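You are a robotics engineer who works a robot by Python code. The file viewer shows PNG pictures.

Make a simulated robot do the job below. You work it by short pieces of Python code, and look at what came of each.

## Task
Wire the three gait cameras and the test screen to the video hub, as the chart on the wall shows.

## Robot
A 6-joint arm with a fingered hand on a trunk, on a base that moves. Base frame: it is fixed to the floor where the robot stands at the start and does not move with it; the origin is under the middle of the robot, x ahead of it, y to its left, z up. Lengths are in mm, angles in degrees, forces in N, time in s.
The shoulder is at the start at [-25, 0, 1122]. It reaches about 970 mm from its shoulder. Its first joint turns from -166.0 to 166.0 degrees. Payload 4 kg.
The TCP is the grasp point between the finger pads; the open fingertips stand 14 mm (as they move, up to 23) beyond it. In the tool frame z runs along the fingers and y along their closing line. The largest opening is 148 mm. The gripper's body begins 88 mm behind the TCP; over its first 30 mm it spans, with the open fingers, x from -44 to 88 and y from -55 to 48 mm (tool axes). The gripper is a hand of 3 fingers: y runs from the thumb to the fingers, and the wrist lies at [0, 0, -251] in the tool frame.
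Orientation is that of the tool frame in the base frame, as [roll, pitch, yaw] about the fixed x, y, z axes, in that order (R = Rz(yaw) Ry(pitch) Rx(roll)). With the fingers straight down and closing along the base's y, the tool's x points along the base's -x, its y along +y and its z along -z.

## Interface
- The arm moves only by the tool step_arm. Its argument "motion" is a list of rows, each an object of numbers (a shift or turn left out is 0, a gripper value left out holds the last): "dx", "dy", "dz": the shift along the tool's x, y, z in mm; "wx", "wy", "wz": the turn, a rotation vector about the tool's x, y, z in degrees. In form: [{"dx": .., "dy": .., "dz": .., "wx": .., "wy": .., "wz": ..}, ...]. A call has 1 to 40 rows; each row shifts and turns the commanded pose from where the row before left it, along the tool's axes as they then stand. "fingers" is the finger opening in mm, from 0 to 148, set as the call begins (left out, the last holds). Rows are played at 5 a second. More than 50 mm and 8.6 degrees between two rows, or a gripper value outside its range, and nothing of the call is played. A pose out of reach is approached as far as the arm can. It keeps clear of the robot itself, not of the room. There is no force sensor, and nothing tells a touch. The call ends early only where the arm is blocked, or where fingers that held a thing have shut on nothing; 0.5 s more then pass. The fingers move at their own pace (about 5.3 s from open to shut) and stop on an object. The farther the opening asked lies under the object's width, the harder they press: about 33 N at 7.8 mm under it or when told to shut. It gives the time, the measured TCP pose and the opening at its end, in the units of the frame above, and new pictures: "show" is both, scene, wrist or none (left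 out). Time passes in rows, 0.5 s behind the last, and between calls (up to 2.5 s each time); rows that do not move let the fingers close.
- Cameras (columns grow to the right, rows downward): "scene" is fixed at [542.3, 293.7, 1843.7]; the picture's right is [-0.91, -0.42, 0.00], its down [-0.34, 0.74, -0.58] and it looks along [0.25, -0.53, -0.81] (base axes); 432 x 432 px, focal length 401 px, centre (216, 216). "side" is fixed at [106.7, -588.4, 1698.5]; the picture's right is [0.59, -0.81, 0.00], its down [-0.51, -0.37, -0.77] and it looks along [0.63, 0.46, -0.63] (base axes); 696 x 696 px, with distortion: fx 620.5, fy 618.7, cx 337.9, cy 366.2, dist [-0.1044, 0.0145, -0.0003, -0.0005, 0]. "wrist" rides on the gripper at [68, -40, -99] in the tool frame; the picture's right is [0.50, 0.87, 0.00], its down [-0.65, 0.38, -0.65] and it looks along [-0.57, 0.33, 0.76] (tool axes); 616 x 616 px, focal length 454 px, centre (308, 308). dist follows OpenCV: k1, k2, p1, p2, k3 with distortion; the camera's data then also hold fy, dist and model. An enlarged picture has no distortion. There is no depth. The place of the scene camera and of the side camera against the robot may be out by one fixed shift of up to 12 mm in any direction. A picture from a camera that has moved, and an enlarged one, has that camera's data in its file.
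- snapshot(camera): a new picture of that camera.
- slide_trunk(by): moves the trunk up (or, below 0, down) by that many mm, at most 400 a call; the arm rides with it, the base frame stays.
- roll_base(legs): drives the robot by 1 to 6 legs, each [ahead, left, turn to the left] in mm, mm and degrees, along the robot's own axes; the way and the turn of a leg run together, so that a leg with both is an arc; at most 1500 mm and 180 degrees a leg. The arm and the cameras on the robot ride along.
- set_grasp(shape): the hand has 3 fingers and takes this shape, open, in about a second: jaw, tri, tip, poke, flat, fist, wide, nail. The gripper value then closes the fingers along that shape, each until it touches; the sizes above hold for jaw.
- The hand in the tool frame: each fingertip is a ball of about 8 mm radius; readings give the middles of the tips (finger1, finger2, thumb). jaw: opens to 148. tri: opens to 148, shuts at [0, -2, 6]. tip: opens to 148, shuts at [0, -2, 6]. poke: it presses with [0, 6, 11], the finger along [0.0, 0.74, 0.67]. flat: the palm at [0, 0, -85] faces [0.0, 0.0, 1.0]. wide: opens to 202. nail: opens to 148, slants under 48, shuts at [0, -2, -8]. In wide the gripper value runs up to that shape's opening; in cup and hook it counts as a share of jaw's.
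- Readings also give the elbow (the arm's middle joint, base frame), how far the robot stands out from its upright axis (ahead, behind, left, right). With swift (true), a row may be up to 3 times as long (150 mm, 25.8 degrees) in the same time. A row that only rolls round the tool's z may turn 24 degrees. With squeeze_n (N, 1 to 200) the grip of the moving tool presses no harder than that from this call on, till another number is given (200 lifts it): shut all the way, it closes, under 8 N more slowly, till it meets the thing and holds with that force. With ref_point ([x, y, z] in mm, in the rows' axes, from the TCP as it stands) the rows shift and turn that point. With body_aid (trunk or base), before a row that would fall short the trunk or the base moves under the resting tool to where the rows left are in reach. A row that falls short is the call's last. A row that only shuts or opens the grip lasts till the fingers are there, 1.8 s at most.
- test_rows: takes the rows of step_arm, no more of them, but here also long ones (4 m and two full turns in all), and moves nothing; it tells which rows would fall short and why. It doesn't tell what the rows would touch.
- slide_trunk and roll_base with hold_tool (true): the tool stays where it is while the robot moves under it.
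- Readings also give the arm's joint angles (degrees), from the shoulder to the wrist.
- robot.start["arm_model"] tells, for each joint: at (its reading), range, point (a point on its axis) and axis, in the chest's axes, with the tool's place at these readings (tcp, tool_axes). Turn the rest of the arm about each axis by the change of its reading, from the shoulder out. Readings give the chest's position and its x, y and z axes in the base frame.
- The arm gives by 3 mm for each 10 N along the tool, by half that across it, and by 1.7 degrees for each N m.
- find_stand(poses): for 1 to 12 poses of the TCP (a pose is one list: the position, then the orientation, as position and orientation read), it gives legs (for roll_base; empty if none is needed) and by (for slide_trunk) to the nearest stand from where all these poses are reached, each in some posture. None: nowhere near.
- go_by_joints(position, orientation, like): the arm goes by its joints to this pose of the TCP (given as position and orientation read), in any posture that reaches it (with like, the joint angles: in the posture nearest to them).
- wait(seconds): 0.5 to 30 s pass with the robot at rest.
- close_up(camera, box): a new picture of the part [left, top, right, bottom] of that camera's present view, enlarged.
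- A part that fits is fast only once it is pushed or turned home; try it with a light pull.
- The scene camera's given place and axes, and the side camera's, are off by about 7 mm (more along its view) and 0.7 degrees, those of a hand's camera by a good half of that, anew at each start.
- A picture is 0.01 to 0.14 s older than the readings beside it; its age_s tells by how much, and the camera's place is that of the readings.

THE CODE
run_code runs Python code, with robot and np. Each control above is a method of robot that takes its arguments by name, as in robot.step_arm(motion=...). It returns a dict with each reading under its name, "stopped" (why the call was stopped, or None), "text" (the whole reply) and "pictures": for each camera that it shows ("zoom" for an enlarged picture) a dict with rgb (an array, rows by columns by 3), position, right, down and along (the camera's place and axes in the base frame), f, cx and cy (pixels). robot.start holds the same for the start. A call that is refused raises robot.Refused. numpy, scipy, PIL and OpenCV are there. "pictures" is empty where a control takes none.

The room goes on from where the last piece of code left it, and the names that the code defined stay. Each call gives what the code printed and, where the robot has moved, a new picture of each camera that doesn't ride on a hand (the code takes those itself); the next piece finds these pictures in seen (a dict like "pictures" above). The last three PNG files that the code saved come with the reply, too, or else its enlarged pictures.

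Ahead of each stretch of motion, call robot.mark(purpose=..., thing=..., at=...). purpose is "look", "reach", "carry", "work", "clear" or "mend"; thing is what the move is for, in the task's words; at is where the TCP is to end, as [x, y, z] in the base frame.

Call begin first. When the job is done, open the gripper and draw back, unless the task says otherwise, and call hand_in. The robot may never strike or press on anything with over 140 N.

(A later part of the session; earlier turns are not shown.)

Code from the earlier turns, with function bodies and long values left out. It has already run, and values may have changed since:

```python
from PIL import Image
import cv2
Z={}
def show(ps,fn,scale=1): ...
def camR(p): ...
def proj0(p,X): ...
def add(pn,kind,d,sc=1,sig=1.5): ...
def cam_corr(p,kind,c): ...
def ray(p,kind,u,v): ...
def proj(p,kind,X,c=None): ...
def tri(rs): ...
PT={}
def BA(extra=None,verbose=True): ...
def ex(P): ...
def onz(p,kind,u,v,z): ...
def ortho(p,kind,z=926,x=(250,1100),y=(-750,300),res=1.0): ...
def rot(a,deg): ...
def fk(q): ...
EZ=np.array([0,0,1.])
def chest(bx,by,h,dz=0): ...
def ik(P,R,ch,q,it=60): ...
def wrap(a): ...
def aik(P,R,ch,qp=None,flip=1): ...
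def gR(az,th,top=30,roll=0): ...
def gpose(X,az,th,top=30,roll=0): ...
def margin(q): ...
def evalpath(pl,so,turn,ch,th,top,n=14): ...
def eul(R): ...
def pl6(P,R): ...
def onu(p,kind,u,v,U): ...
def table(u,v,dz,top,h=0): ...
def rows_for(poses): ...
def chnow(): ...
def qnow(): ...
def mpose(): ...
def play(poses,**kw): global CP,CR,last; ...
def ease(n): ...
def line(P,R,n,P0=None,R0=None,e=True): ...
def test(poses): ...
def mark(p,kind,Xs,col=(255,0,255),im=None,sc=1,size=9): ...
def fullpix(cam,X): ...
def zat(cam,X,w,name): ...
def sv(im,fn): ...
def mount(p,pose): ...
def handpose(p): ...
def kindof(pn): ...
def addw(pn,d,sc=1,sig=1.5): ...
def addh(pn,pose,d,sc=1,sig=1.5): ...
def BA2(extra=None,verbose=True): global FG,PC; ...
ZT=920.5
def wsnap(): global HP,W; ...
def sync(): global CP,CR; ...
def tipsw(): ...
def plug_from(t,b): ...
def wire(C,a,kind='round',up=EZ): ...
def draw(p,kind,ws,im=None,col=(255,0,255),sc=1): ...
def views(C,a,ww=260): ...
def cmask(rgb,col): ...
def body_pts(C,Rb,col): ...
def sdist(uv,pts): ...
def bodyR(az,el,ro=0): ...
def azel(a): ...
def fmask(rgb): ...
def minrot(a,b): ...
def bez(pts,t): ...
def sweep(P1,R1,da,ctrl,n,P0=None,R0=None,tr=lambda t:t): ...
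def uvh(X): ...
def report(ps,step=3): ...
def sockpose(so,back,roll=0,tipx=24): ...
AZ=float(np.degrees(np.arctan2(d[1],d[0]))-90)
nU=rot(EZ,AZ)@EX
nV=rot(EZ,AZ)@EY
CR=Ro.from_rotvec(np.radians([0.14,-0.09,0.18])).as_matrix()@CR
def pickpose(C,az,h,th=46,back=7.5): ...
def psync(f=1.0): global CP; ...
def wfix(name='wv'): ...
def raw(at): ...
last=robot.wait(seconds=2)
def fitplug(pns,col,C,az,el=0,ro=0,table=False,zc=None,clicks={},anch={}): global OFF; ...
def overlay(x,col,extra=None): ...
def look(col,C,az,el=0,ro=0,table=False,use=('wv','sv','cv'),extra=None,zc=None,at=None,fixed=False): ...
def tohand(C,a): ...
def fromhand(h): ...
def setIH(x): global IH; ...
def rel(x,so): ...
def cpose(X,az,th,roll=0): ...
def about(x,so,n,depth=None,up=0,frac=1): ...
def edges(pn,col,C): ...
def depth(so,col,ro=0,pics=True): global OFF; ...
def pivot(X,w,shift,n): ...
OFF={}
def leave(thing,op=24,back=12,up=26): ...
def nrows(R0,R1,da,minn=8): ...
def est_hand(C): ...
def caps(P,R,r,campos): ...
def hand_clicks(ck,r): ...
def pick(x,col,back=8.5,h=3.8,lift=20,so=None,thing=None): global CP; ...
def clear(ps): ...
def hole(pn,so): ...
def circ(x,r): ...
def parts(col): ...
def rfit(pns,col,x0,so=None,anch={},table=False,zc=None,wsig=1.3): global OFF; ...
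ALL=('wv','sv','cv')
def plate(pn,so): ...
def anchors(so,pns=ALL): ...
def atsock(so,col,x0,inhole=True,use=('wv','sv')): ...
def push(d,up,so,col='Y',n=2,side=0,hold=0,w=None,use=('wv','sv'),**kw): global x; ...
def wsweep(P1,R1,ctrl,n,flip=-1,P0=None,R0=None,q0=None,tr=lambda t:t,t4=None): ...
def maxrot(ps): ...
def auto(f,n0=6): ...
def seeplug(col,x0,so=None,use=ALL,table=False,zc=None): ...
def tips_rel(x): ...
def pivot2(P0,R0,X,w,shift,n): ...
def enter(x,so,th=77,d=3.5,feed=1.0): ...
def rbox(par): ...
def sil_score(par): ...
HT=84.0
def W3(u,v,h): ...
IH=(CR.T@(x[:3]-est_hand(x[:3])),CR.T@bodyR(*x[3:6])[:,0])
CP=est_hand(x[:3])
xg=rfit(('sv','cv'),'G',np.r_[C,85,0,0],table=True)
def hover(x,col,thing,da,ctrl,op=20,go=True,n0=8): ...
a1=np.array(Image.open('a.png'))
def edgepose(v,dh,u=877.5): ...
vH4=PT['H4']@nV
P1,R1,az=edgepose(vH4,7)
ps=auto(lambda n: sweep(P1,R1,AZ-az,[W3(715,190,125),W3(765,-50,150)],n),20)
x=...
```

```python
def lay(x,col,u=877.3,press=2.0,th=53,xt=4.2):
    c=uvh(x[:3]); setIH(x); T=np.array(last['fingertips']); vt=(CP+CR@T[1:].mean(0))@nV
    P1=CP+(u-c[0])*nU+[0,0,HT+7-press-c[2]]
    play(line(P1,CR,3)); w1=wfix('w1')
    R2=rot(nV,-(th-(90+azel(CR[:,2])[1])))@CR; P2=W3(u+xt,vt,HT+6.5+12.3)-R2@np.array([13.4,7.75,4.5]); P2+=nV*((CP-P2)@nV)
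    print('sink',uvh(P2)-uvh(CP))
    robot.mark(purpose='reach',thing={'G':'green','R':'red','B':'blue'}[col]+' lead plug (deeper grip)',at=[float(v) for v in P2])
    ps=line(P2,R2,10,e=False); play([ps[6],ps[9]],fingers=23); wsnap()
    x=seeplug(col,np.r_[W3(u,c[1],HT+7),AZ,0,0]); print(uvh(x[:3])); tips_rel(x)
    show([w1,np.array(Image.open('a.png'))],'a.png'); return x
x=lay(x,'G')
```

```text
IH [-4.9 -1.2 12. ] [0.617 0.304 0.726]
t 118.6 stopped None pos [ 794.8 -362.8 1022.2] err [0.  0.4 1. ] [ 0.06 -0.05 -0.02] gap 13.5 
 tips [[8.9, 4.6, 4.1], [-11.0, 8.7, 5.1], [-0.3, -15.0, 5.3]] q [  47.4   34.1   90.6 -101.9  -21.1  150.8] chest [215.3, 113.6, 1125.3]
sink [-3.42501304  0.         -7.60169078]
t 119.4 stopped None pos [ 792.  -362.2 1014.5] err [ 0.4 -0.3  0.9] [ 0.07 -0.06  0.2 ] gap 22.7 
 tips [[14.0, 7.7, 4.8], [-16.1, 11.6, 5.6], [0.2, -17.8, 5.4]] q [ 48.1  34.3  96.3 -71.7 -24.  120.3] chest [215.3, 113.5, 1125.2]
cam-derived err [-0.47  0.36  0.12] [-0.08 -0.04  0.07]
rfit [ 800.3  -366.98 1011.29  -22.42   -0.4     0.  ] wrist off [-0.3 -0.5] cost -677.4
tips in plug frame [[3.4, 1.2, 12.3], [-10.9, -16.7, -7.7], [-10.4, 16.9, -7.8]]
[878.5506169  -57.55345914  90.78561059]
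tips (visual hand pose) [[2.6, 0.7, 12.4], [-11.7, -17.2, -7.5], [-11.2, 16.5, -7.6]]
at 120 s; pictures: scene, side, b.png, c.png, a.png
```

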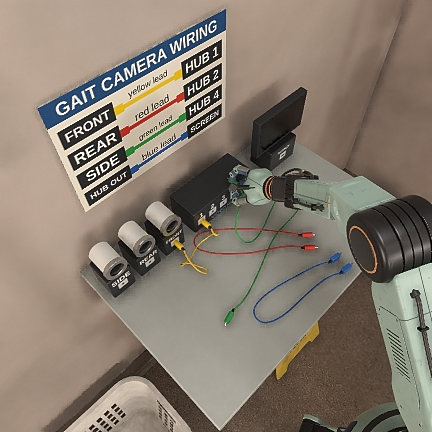

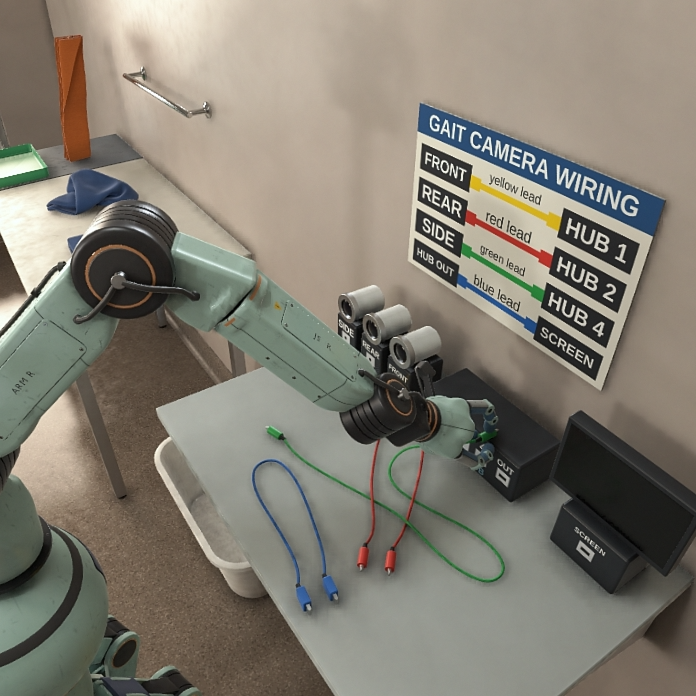

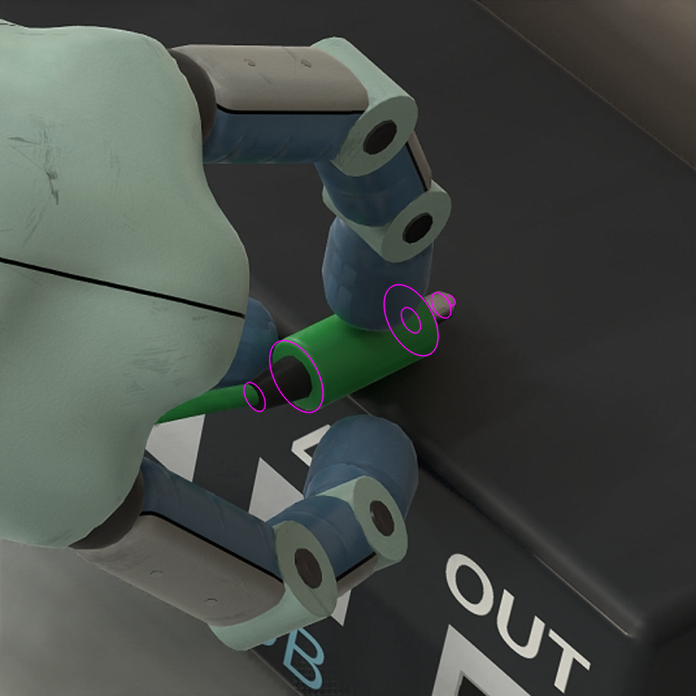

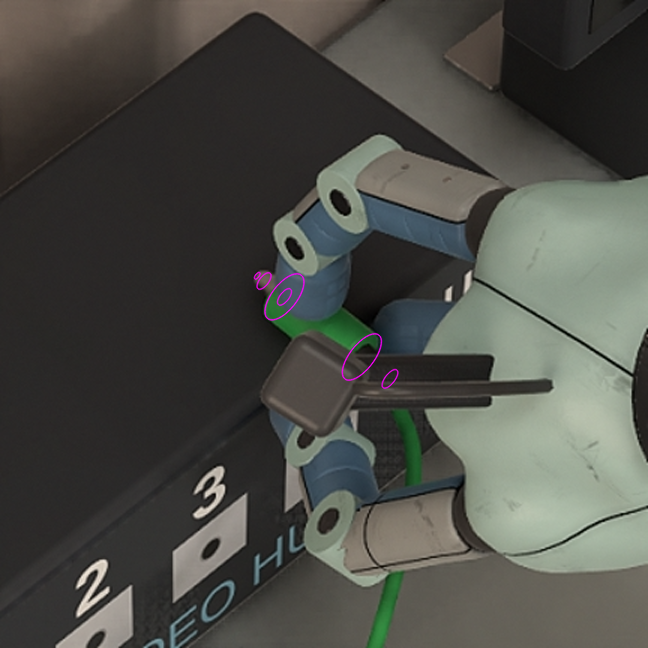

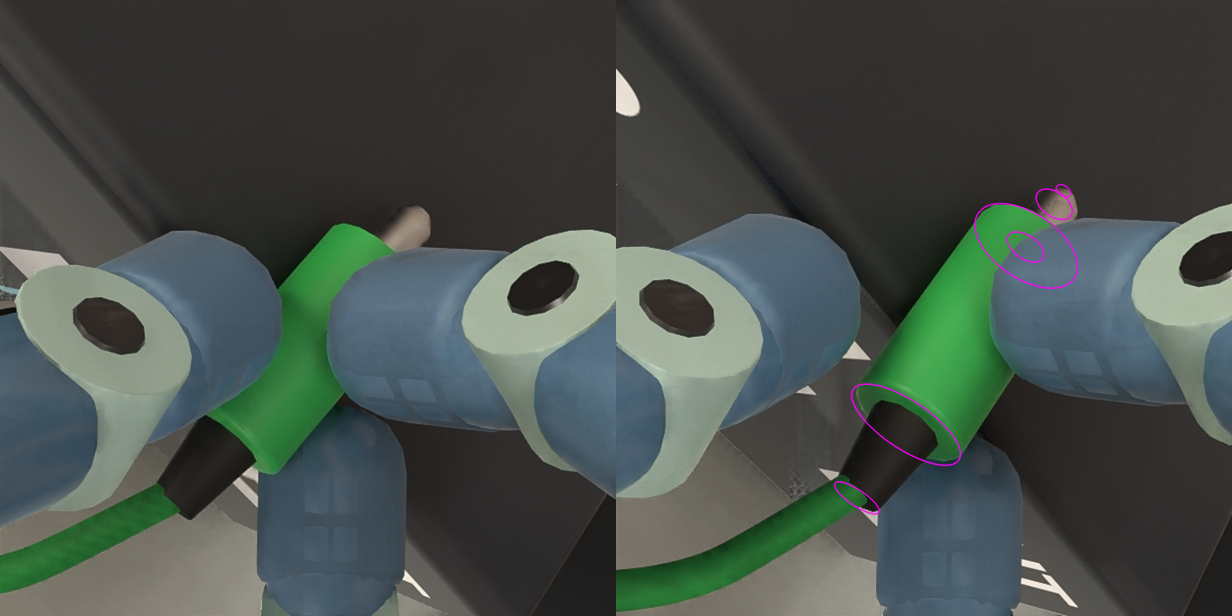

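```python
def cage(x,col,so,thing,dth=0):
    X=CP+CR@np.array([13.4,7.75,4.5])-[0,0,6]
    play(pivot(X,-dth*nV,np.zeros(3),2),fingers=11,squeeze_n=5); wsnap()
    x=seeplug(col,x); r=tips_rel(x); w1=Z['wv']; setIH(x)
    if r[1:,0].mean()<-12 or r[1:,2].mean()>-3: print('CHECK'); return x
    robot.mark(purpose='carry',thing=thing,at=[float(v) for v in PT[so]-38*nU+[0,0,6]])
    play(line(CP+[0,0,9]-6*nU,CR,2)); wsnap()
    C,a=fromhand(IH); az,el=azel(a); x=seeplug(col,np.r_[C-[0,0,3],az,el-5,0]); print(uvh(x[:3])); tips_rel(x); setIH(x)
    show([w1,np.array(Image.open('a.png'))],'a.png'); return x
x=cage(x,'G','H4','green lead plug',3)
```

```text
t 120.6 stopped None pos [ 791.1 -362.  1013.8] err [-0.7  0.   0.8] [-0.22  0.32  0.18] gap 18.0 
 tips [[14.9, 8.3, 5.5], [-10.8, 5.7, 5.5], [-0.8, -14.8, 5.1]] q [ 48.3  34.6  98.  -62.4 -26.5 110.8] chest [215.0, 113.7, 1125.3]
cam-derived err [-0.87  0.21  0.52] [-0.25  0.24  0.08]
rfit [ 800.61 -367.57 1010.83  -37.26   -0.03    0.  ] wrist off [ 0.8 -1. ] cost -711.9
tips in plug frame [[3.3, 2.5, 13.2], [-7.2, -10.7, -6.4], [-13.5, 11.2, -7.3]]
tips (visual hand pose) [[1.6, 1.5, 13.0], [-8.8, -11.7, -6.7], [-15.2, 10.2, -7.5]]
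IH [2.7 3.3 9.8] [0.359 0.471 0.806]
t 121.5 stopped None pos [ 787.3 -360.6 1022.2] err [ 1.1 -0.7  0.2] [-0.35  0.27 -0.07] gap 15.9 
 tips [[13.6, 6.8, 5.2], [-10.8, 5.7, 5.5], [-0.8, -14.8, 5.1]] q [ 48.7  33.3  98.8 -63.6 -26.5 112. ] chest [215.5, 113.4, 1125.3]
cam-derived err [0.63 0.07 0.29] [-0.23  0.26  0.04]
rfit [ 797.42 -366.76 1017.77  -35.73   -6.37    0.  ] wrist off [ 0.6 -1.1] cost -672.7
tips in plug frame [[-2.3, 2.4, 13.7], [-9.6, -10.8, -5.5], [-15.3, 11.2, -7.0]]
[875.77878248 -58.3750027   97.26815505]
tips (visual hand pose) [[-2.6, 2.1, 13.3], [-9.9, -11.2, -5.8], [-15.6, 10.9, -7.4]]
IH [ 2.4  3.4 13.2] [0.292 0.402 0.868]
at 121 s; pictures: scene, side, b.png, c.png, a.png
```

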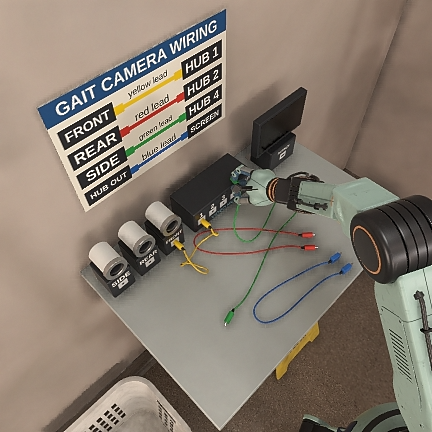

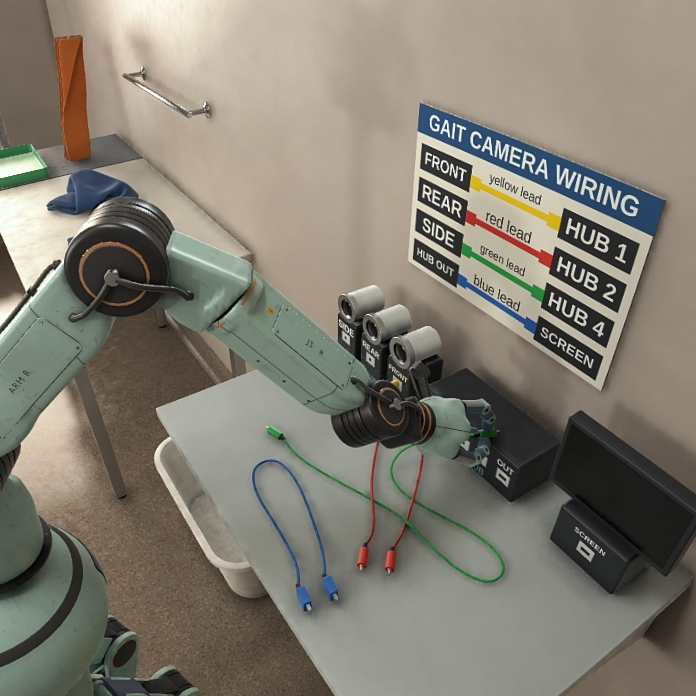

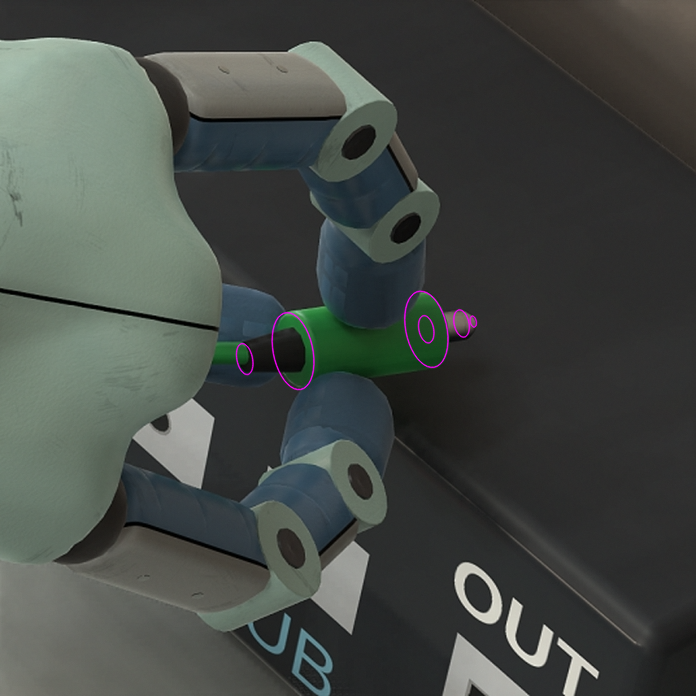

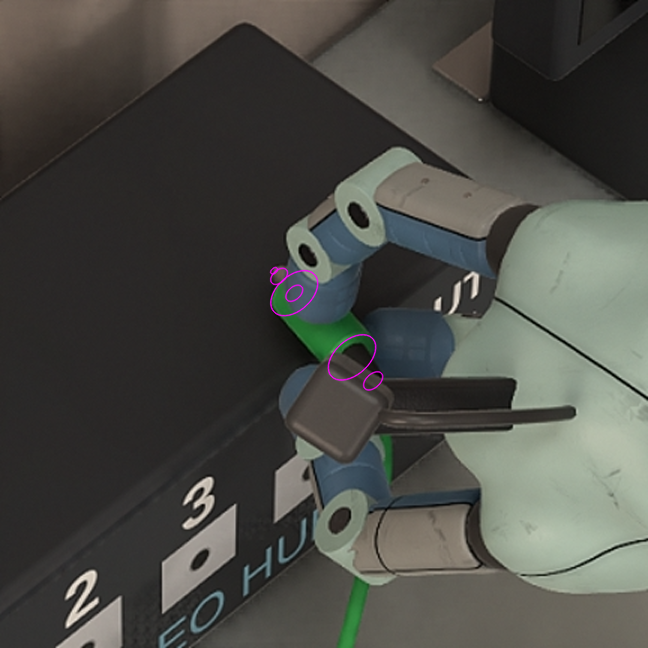

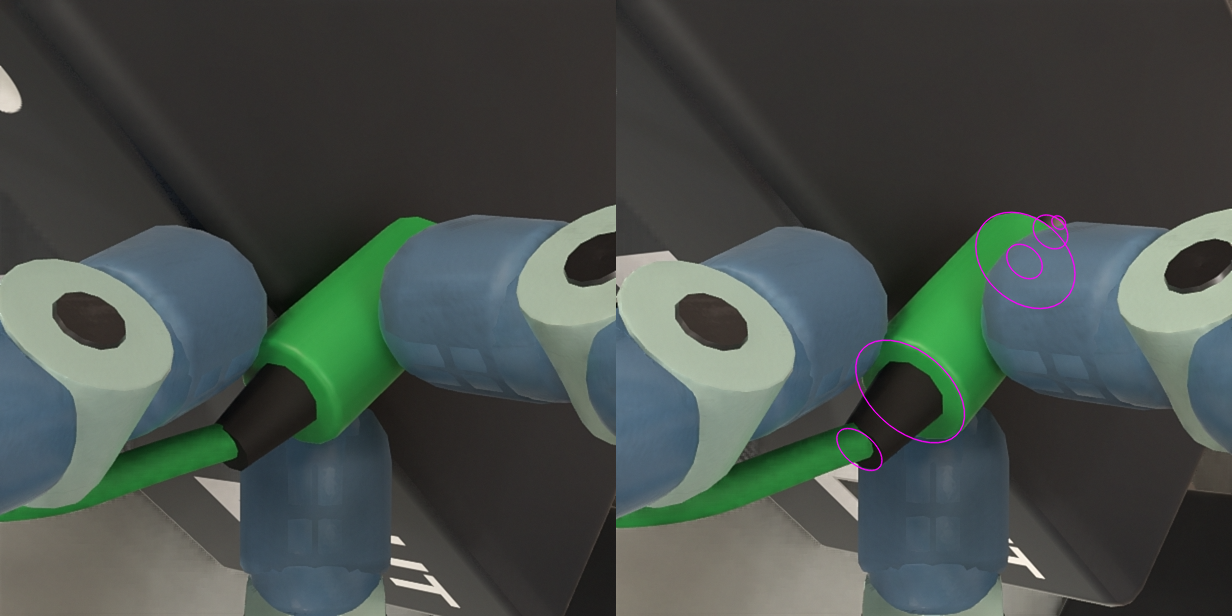

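```python
P1,R1,az=sockpose('H4',4)
ps=sweep(P1,R1,AZ-az,[CP-45*nU+[0,0,8],P1-28*nU+[0,0,12]],8)
report(ps); clear(ps)
for P,R in ps: print(uvh(P+R@IH[0]+24*R@IH[1]).round(0),end=' ')
if test(ps):
    play(ps); wsnap(); C,a=fromhand(IH); x=atsock('H4','G',np.r_[C,azel(a),0],inhole=False,use=ALL); tips_rel(x)
```

```text
0 tcp [852. -56. 102.] wrist [643. -50. 241.] [ 50.  32. 101. -63. -29. 110.] 
3 tcp [821. -57.  80.] wrist [607. -72. 209.] [ 54.  34. 106. -62. -40. 101.] 
6 tcp [828. -57.  47.] wrist [611. -96. 166.] [ 55.  41. 102. -64. -47.  96.] 
7 tcp [835. -57.  43.] wrist [ 617. -101.  160.] [ 55.  42. 100. -65. -48.  97.] 
max joint step 3.7 max row 14.0 2.5
clearance (24, 7, (31, 17, -10)) body (73, 7, (0, 0, -105))
[888. -64.  96.] [876. -63.  93.] [865. -62.  86.] [858. -61.  75.] [857. -59.  62.] [860. -58.  51.] [866. -57.  44.] [872. -56.  40.] every row is in reach
fingertips at the last pose, as now bent (base frame): [[771.0, -353.0, 974.0], [760.0, -363.0, 955.0], [763.0, -339.0, 954.0]]
t 123.4 stopped None pos [ 758.8 -351.1  963. ] err [-0.5  0.1 -0.4] [ 0.06 -0.15 -0.06] gap 15.8 
 tips [[13.6, 6.8, 5.2], [-10.8, 5.7, 5.5], [-0.8, -14.8, 5.1]] q [ 55.1  42.6 100.1 -65.5 -48.1  96.7] chest [215.5, 113.4, 1125.3]
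cam-derived err [-1.1  -0.26 -0.4 ] [ 0.07 -0.   -0.07]
rfit [ 770.94 -354.42  961.45  -20.83    0.33    0.  ] wrist off [0. 0.] cost -723.9
tip rel socket (u,v,h) [-5.5   0.22  0.91] daz 0.1 el 0.3
tips in plug frame [[-0.7, 2.2, 13.0], [-8.2, -11.0, -6.2], [-13.8, 11.0, -7.7]]
tips (visual hand pose) [[-1.6, 1.6, 12.4], [-9.1, -11.6, -6.7], [-14.7, 10.5, -8.2]]
at 123 s; pictures: scene, side, a.png, b.png, c.png
```

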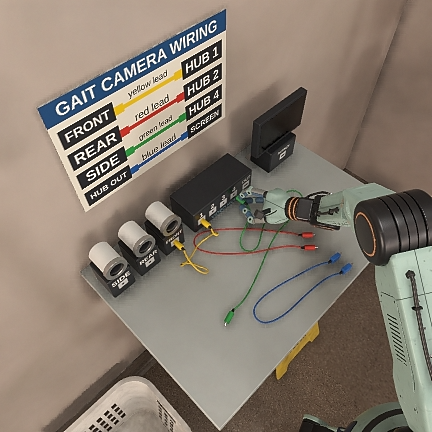

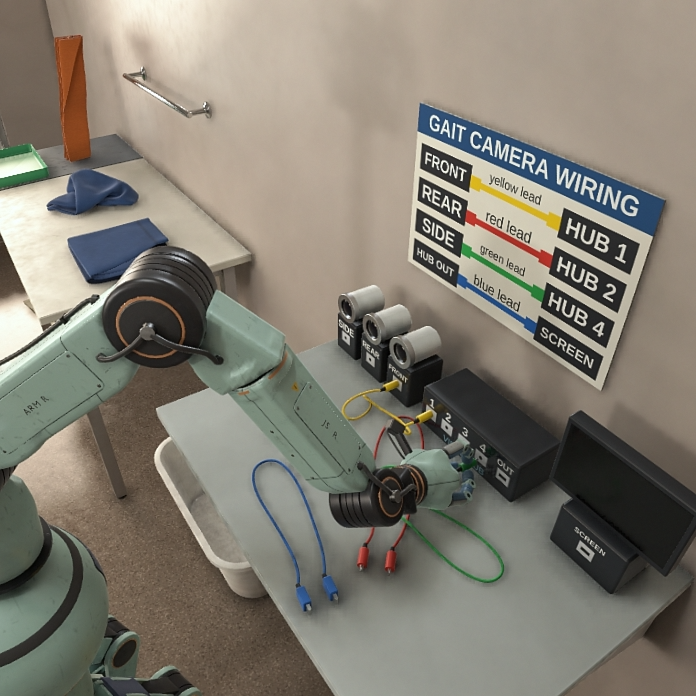

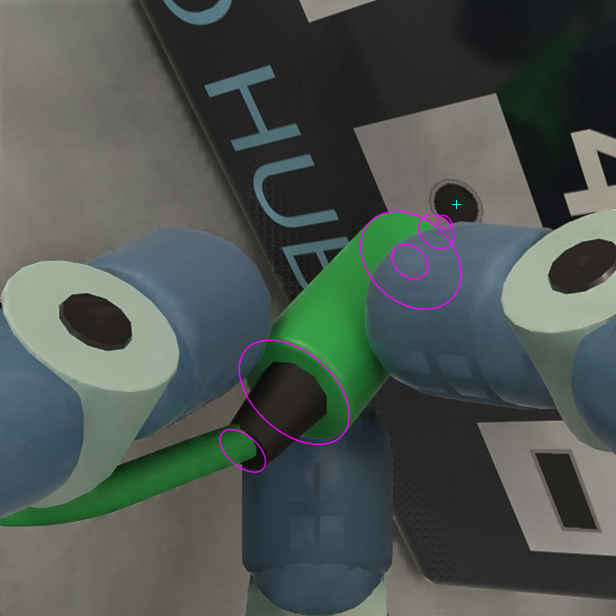

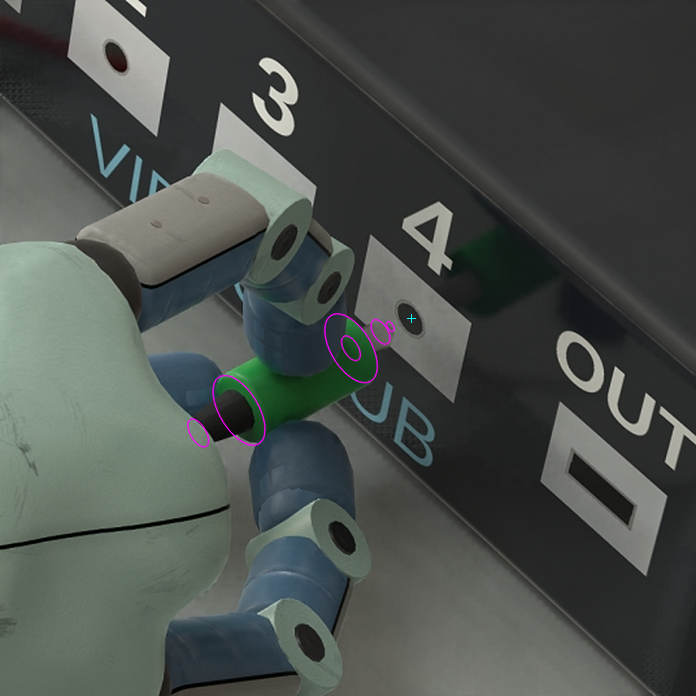

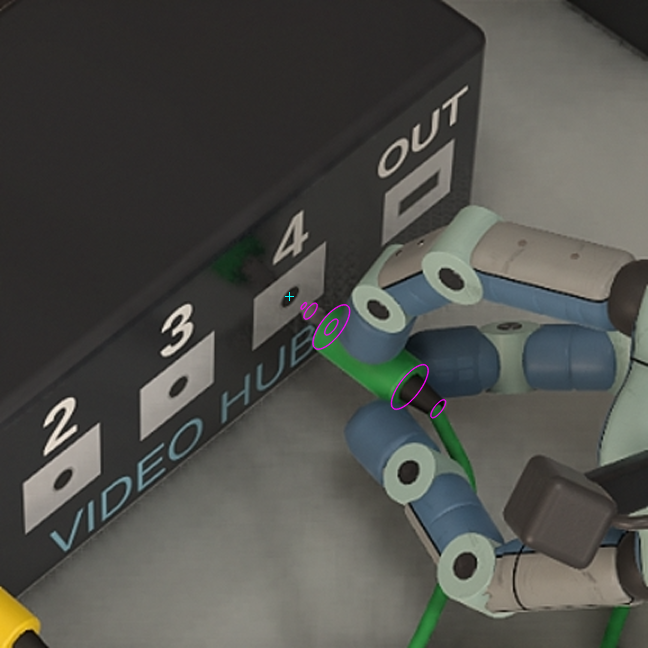

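```python
def pins(x,so,col,tipx=24):
    a=bodyR(*x[3:6])[:,0]; ims=[]
    for pn,w in (('wv',150),('sv',110),('cv',90)):
        k=kindof(pn); p=dict(Z[pn]); o=OFF.get(pn,[0,0]); p['cx']+=o[0]; p['cy']+=o[1]
        c=proj(p,k,x[:3]+(tipx-3)*a)[0]; l,t=(c-w/2).astype(int); s=480/w
        q=dict(p); q['rgb']=cv2.resize(p['rgb'][t:t+w,l:l+w],(480,480),interpolation=cv2.INTER_CUBIC); q['f']=p['f']*s; q['cx']=(p['cx']-l)*s; q['cy']=(p['cy']-t)*s
        q['rgb']=np.clip(q['rgb']*1.5,0,255).astype(np.uint8)
        im=draw(q,k,wireB(x[:3],bodyR(*x[3:6])) if col=='B' else wire(x[:3],a)); im=mark(q,k,PT[so][None],col=(0,255,255),im=im)
        ims.append(np.vstack([q['rgb'],im]))
    sv(np.hstack(ims),'a.png')
pins(x,'H4','G')
```

```text
at 123 s; pictures: a.png
```

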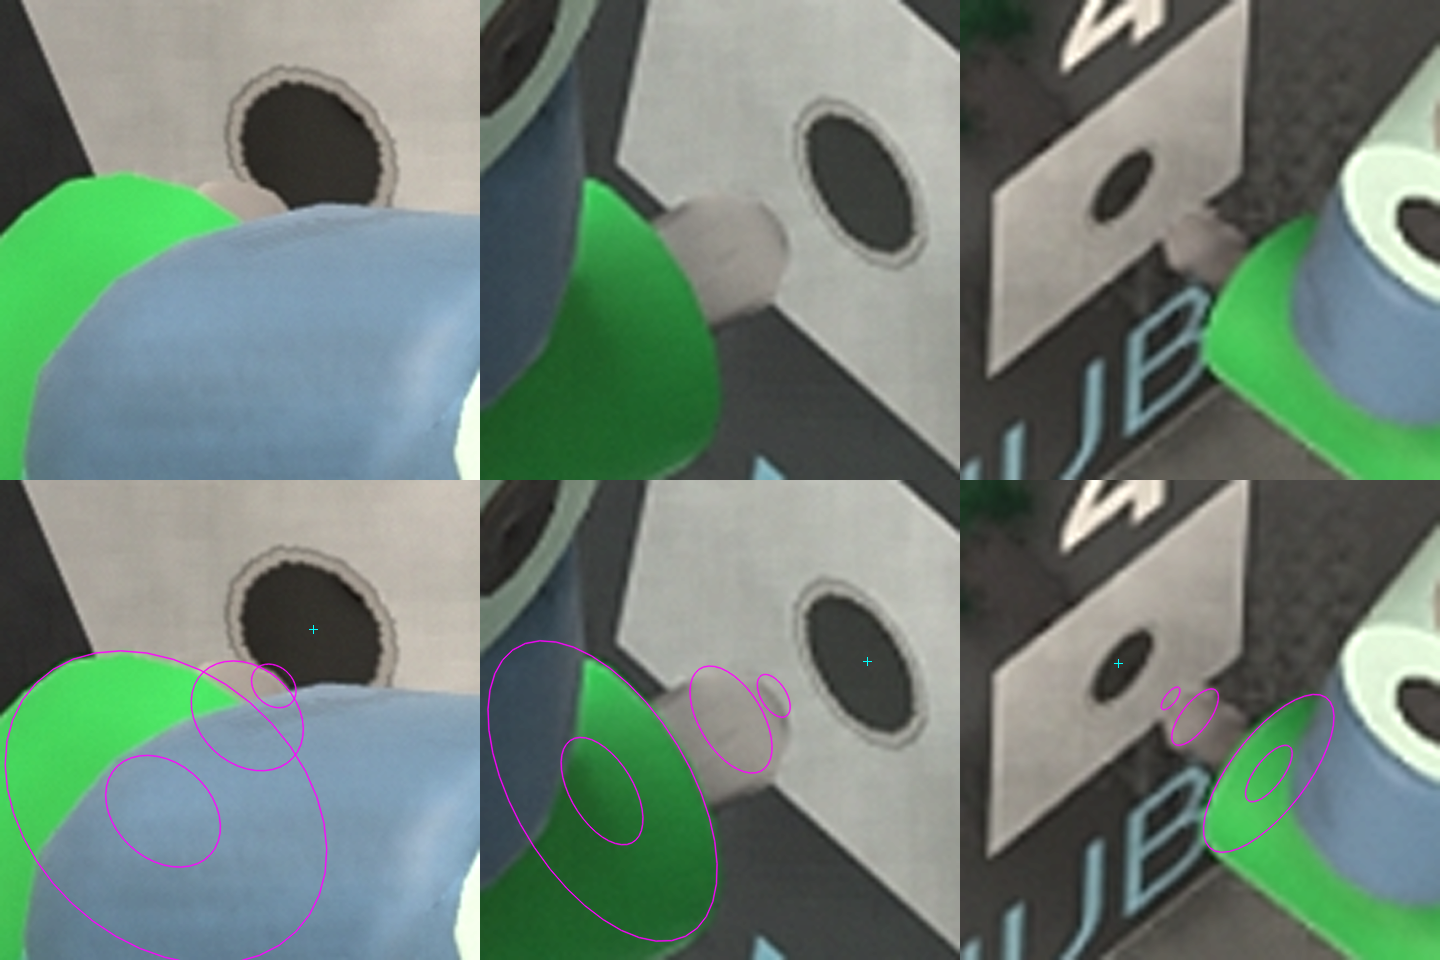

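```python
def enter2(x,so,th=72,d=3.5,feed=1.0,yaw=0):
    ps=about(x,so,2,depth=-1.0); ps+=line(ps[-1][0]+(d+1)*nU,ps[-1][1],2,*ps[-1],e=False)
    P0,R0=ps[-1]; T=np.array(last['fingertips']); X=P0+R0@T[1:].mean(0); X[2]=0.5*(X[2]+PT[so][2]); dth=max(0,th-(90+azel(R0[:,2])[1]))
    w=-dth*nV+yaw*EZ
    if np.linalg.norm(w)>2: ps+=pivot2(P0,R0,X,w,feed*nU,max(2,int(np.ceil(np.linalg.norm(w)/4.5))))
    return ps
x[4]-=1.3; x[2]-=0.1; rel(x,'H4'); setIH(x)
robot.mark(purpose='work',thing='green lead plug into HUB 4',at=[float(v) for v in CP+16*nU])
ps=enter2(x,'H4',th=72,d=4,feed=1.5,yaw=-8); report(ps)
play(ps); wsnap()
x=atsock('H4','G',np.r_[PT['H4']-21*nU,AZ,0,0],use=ALL); tips_rel(x)
```

```text
tip rel socket (u,v,h) [-5.5   0.22  0.27] daz 0.1 el -1.0
IH [ 2.6  3.  11.6] [0.28  0.393 0.876]
0 tcp [837. -58.  42.] wrist [ 618. -101.  158.] [ 55.  43. 100. -65. -48.  96.] 
3 tcp [844. -58.  42.] wrist [ 624. -101.  155.] [ 55.  44.  99. -64. -48.  96.] 
6 tcp [845. -57.  42.] wrist [606. -68. 120.] [ 52.  45. 105. -43. -55.  81.] 
max joint step 8.9 max row 2.5 4.9
t 125.3 stopped None pos [ 767.9 -354.9  961.8] err [-0.7 -0.2 -0.5] [ 0.05 -0.13  0.19] gap 15.2 
 tips [[11.7, 5.2, 4.9], [-10.8, 5.7, 5.5], [-0.2, -14.5, 4.7]] q [ 52.3  45.  104.9 -42.9 -55.8  80.7] chest [215.4, 113.4, 1125.3]
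cam-derived err [-2.68 -0.52 -1.13] [ 0.02 -0.15 -0.01]
rfit [ 778.27 -357.45  960.9   -20.18    0.4     0.  ] wrist off [0. 0.] cost -745.6
tip rel socket (u,v,h) [2.43 0.27 0.39] daz 0.7 el 0.4
tips in plug frame [[-1.4, 1.4, 11.9], [-6.3, -11.2, -6.1], [-8.4, 11.5, -7.5]]
tips (visual hand pose) [[-2.6, 0.5, 11.2], [-7.6, -12.1, -6.8], [-9.7, 10.6, -8.2]]
at 125 s; pictures: scene, side, a.png, b.png, c.png
```

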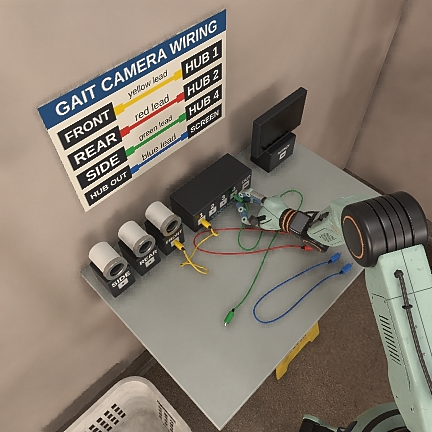

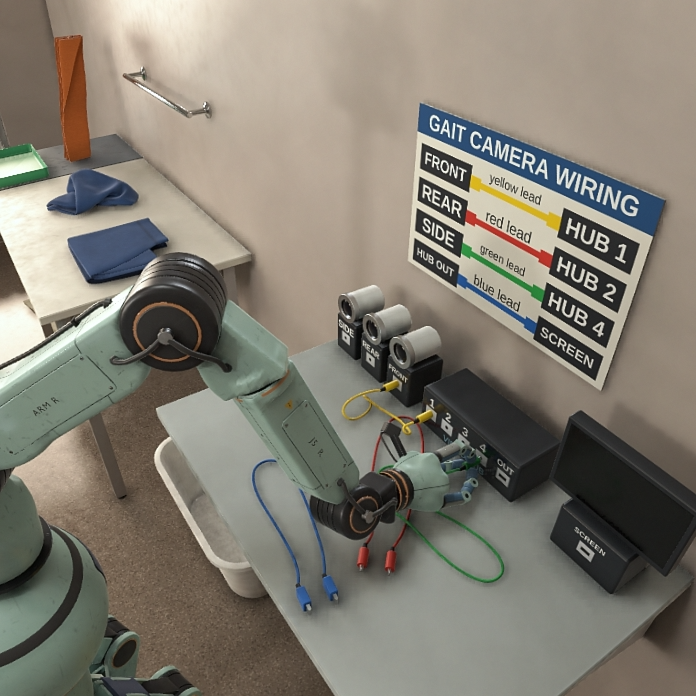

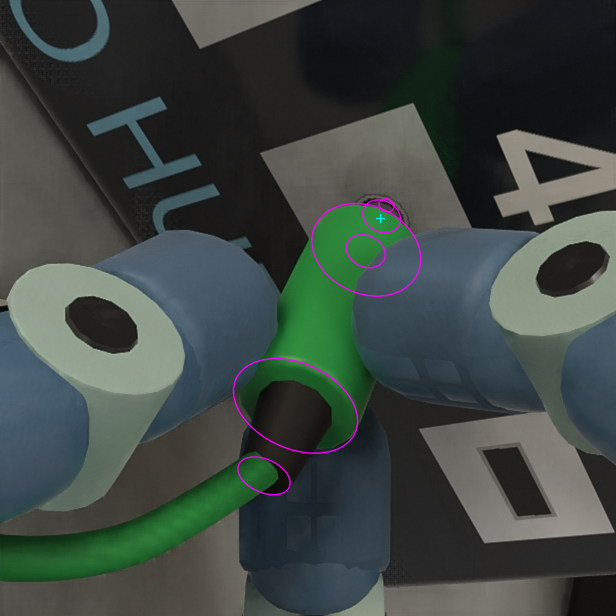

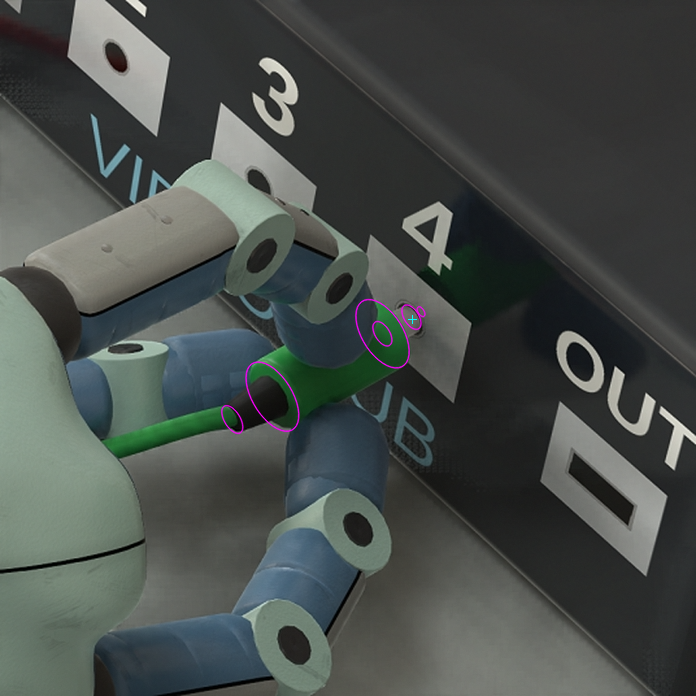

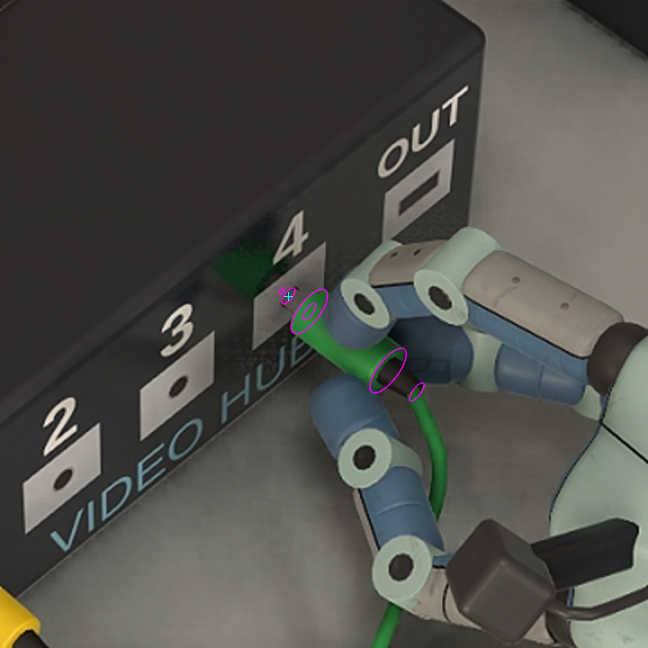

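```python
def home(so,col,d=14.5,use=('wv','sv')):
    global x
    setIH(x)
    push(d,0,so,col=col,n=4,hold=1,fingers=0,squeeze_n=26,use=use); tips_rel(x)
    dep=(x[:3]-PT[so])@nU+24; lag=((CP-mpose()[0])@nU+(CP-HP[0])@nU)/2; print('depth',dep.round(2),'lag',lag.round(2))
    if dep<9.3: print('NOT HOME'); return False
    push(-(lag+2.2),0,so,col=col,n=2,use=use); dep=(x[:3]-PT[so])@nU+24; print('after pull: depth',dep.round(2)); return dep>9.3
ok=home('H4','G',use=ALL); print(ok)
```

```text
IH [1.7 0.6 9.9] [0.25  0.198 0.948]
t 126.9 stopped None pos [ 776.7 -357.5  962.9] err [-5.5  2.4  0.6] [ 0.15 -0.31  0.11] gap 15.5 
 tips [[11.3, 4.8, 3.0], [-9.2, 5.4, 4.7], [0.2, -13.5, 4.2]] q [ 51.7  45.8 102.8 -42.8 -54.6  81.6] chest [214.0, 113.7, 1124.6]
cam-derived err [-6.73  2.16 -0.07] [ 0.09 -0.23  0.12]
rfit [ 785.05 -359.93  961.47  -20.04   -0.87    0.  ] wrist off [0. 0.] cost -660.4
tip rel socket (u,v,h) [9.65 0.43 0.43] daz 0.8 el -0.9
tips in plug frame [[3.7, 1.2, 11.4], [0.6, -10.3, -5.3], [-1.1, 10.6, -7.2]]
commanded depth 16.9
tips (visual hand pose) [[-2.3, -0.0, 10.6], [-5.3, -11.6, -6.2], [-7.1, 9.4, -8.0]]
depth 9.66 lag 6.52
t 127.8 stopped None pos [ 774.8 -357.8  961.8] err [ 0.8 -1.  -0.5] [ 0.11 -0.35  0.13] gap 15.4 
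 tips [[10.8, 6.9, 4.1], [-9.2, 5.4, 4.7], [0.2, -13.5, 4.2]] q [ 51.9  45.5 103.5 -42.7 -55.   81.2] chest [215.8, 112.9, 1126.4]
cam-derived err [ 1.28 -1.35 -1.05] [ 0.14 -0.23  0.16]
rfit [ 785.22 -359.84  961.35  -20.46   -0.86    0.  ] wrist off [0. 0.] cost -653.5
tip rel socket (u,v,h) [9.77 0.4  0.31] daz 0.4 el -0.9
tips in plug frame [[-3.8, -0.8, 11.8], [-8.1, -10.4, -5.3], [-10.1, 10.5, -7.2]]
commanded depth 8.2
after pull: depth 9.78
True
at 128 s; pictures: scene, side, b.png, c.png, a.png
```

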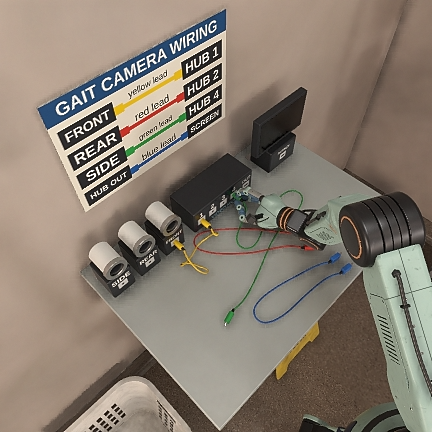

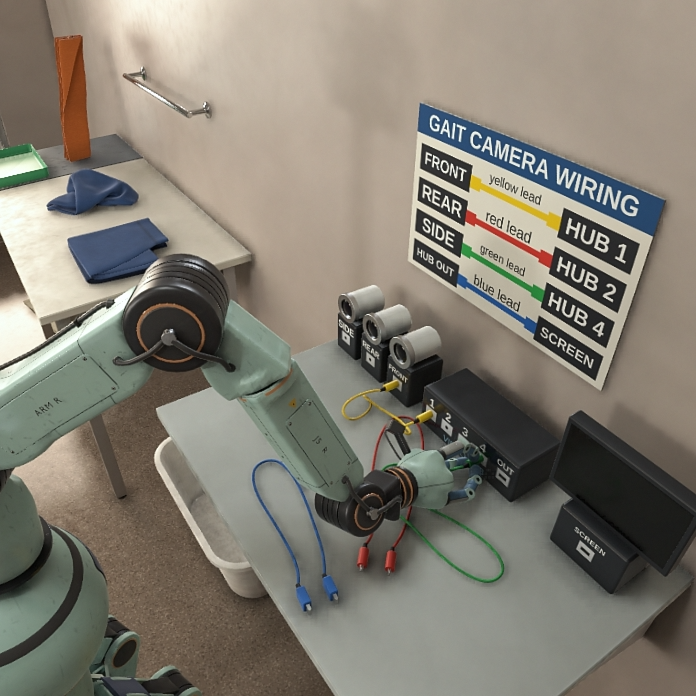

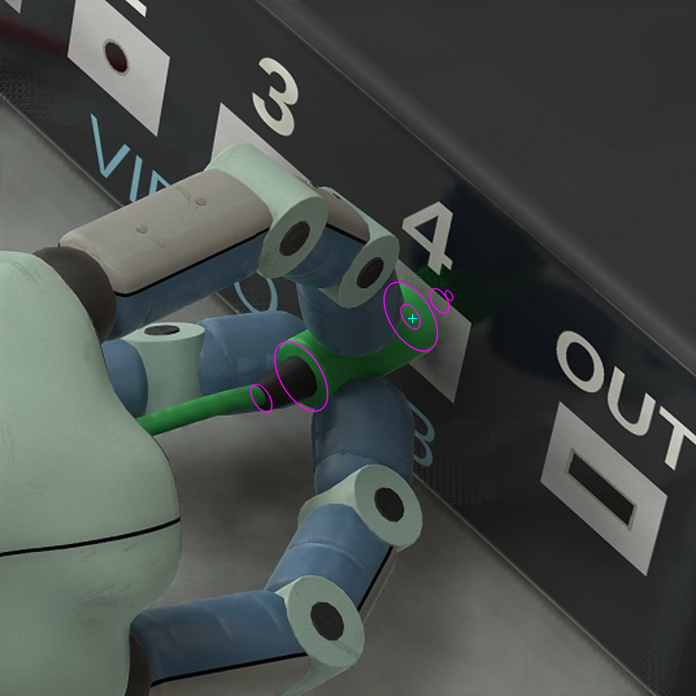

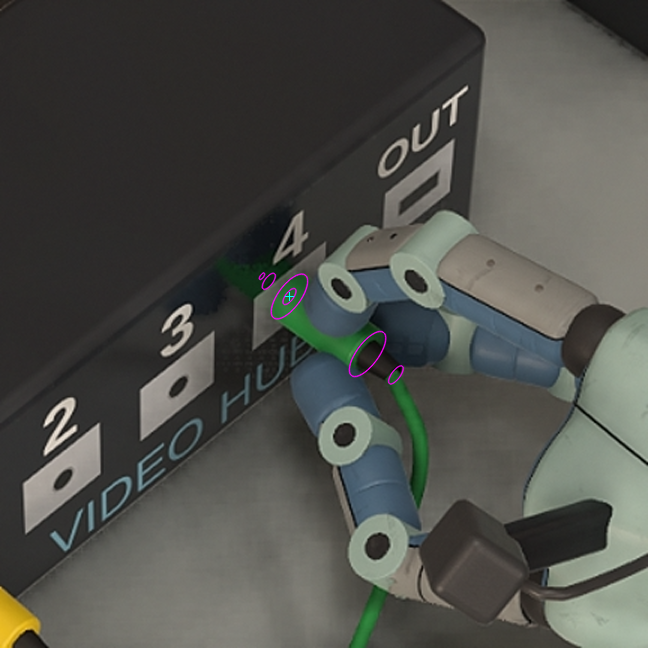

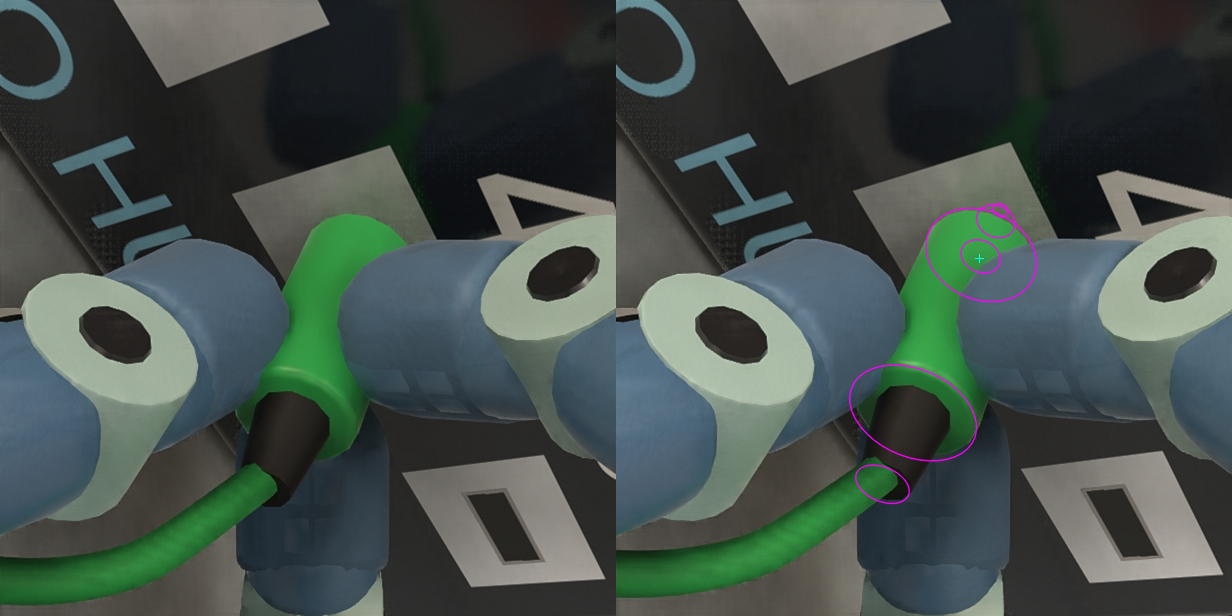

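```python
leave('green lead plug')
C=np.array([671,-37.2,ZT+7]); raw(C); xg=rfit(('sv','cv'),'G',np.r_[C,85,0,0],table=True)
if np.linalg.norm(xg[:3]-C)<8:
    x=hover(xg,'G','green lead plug',xg[3]-AZ-4,lambda P1:[CP-50*nU+30*nV+[0,0,50],P1+[0,0,70]-20*nV]); tips_rel(x)
else: overlay(xg,'G')
```

```text
t 129.6 stopped None pos [ 763.7 -353.7  988.2] err [ 0.9 -1.2 -0.1] [-0.02 -0.06  0.29] gap 23.2 
 tips [[18.3, 10.2, 6.6], [-17.4, 10.7, 6.4], [0.5, -19.7, 7.0]] q [ 53.   41.3 106.5 -44.6 -54.5  82.8] chest [215.5, 113.1, 1126.4]
rfit [671.24 -36.87 927.49  85.08   0.07   0.  ] wrist off [0. 0.] cost -375.4
0 tcp [832. -53.  73.] wrist [597. -80. 155.] [ 54.  41. 106. -51. -55.  86.] 
3 tcp [798. -20.  90.] wrist [ 587. -112.  190.] [ 58.  38. 104. -76. -60.  96.] 
6 tcp [742.  48.  98.] wrist [ 590. -110.  219.] [ 58.  34. 104. -99. -69. 100.] 
9 tcp [684. 127.  86.] wrist [614. -67. 230.] [  53.   32.  105. -117.  -74.   97.] 
12 tcp [650. 181.  60.] wrist [655. -10. 223.] [  45.   33.  103. -129.  -75.   93.] 
15 tcp [642. 199.  34.] wrist [692.  26. 209.] [  40.   37.   98. -138.  -76.   90.] 
max joint step 8.7 max row 33.8 8.2
clearance (38, 0, (31, 17, -10)) body (84, 0, (0, 0, -105))
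every row is in reach
fingertips at the last pose, as now bent (base frame): [[673.0, -25.0, 965.0], [689.0, -48.0, 942.0], [654.0, -44.0, 943.0]]
t 133.2 stopped None pos [672.4 -43.  954. ] err [ 1.7 -0.2 -0.8] [ 0.03 -0.1   0.01] gap 20.1 
 tips [[15.3, 8.2, 5.9], [-15.8, 8.8, 5.6], [0.1, -17.8, 6.0]] q [  39.6   36.8   97.7 -137.7  -76.3   90. ] chest [215.7, 112.9, 1126.4]
cam-derived err [ 2.05 -2.46 -1.59] [-0.02 -0.11 -0.16]
rfit [671.27 -36.96 927.42  84.54  -0.15   0.  ] wrist off [-1.3  2.3] cost -417.1
tips in plug frame [[10.4, 0.7, 35.8], [-8.1, -15.6, 16.8], [-7.8, 15.4, 16.8]]
tips (visual hand pose) [[10.4, -0.4, 35.2], [-8.1, -16.7, 16.2], [-7.8, 14.3, 16.2]]
at 133 s; pictures: scene, side, a.png, b.png, c.png
```

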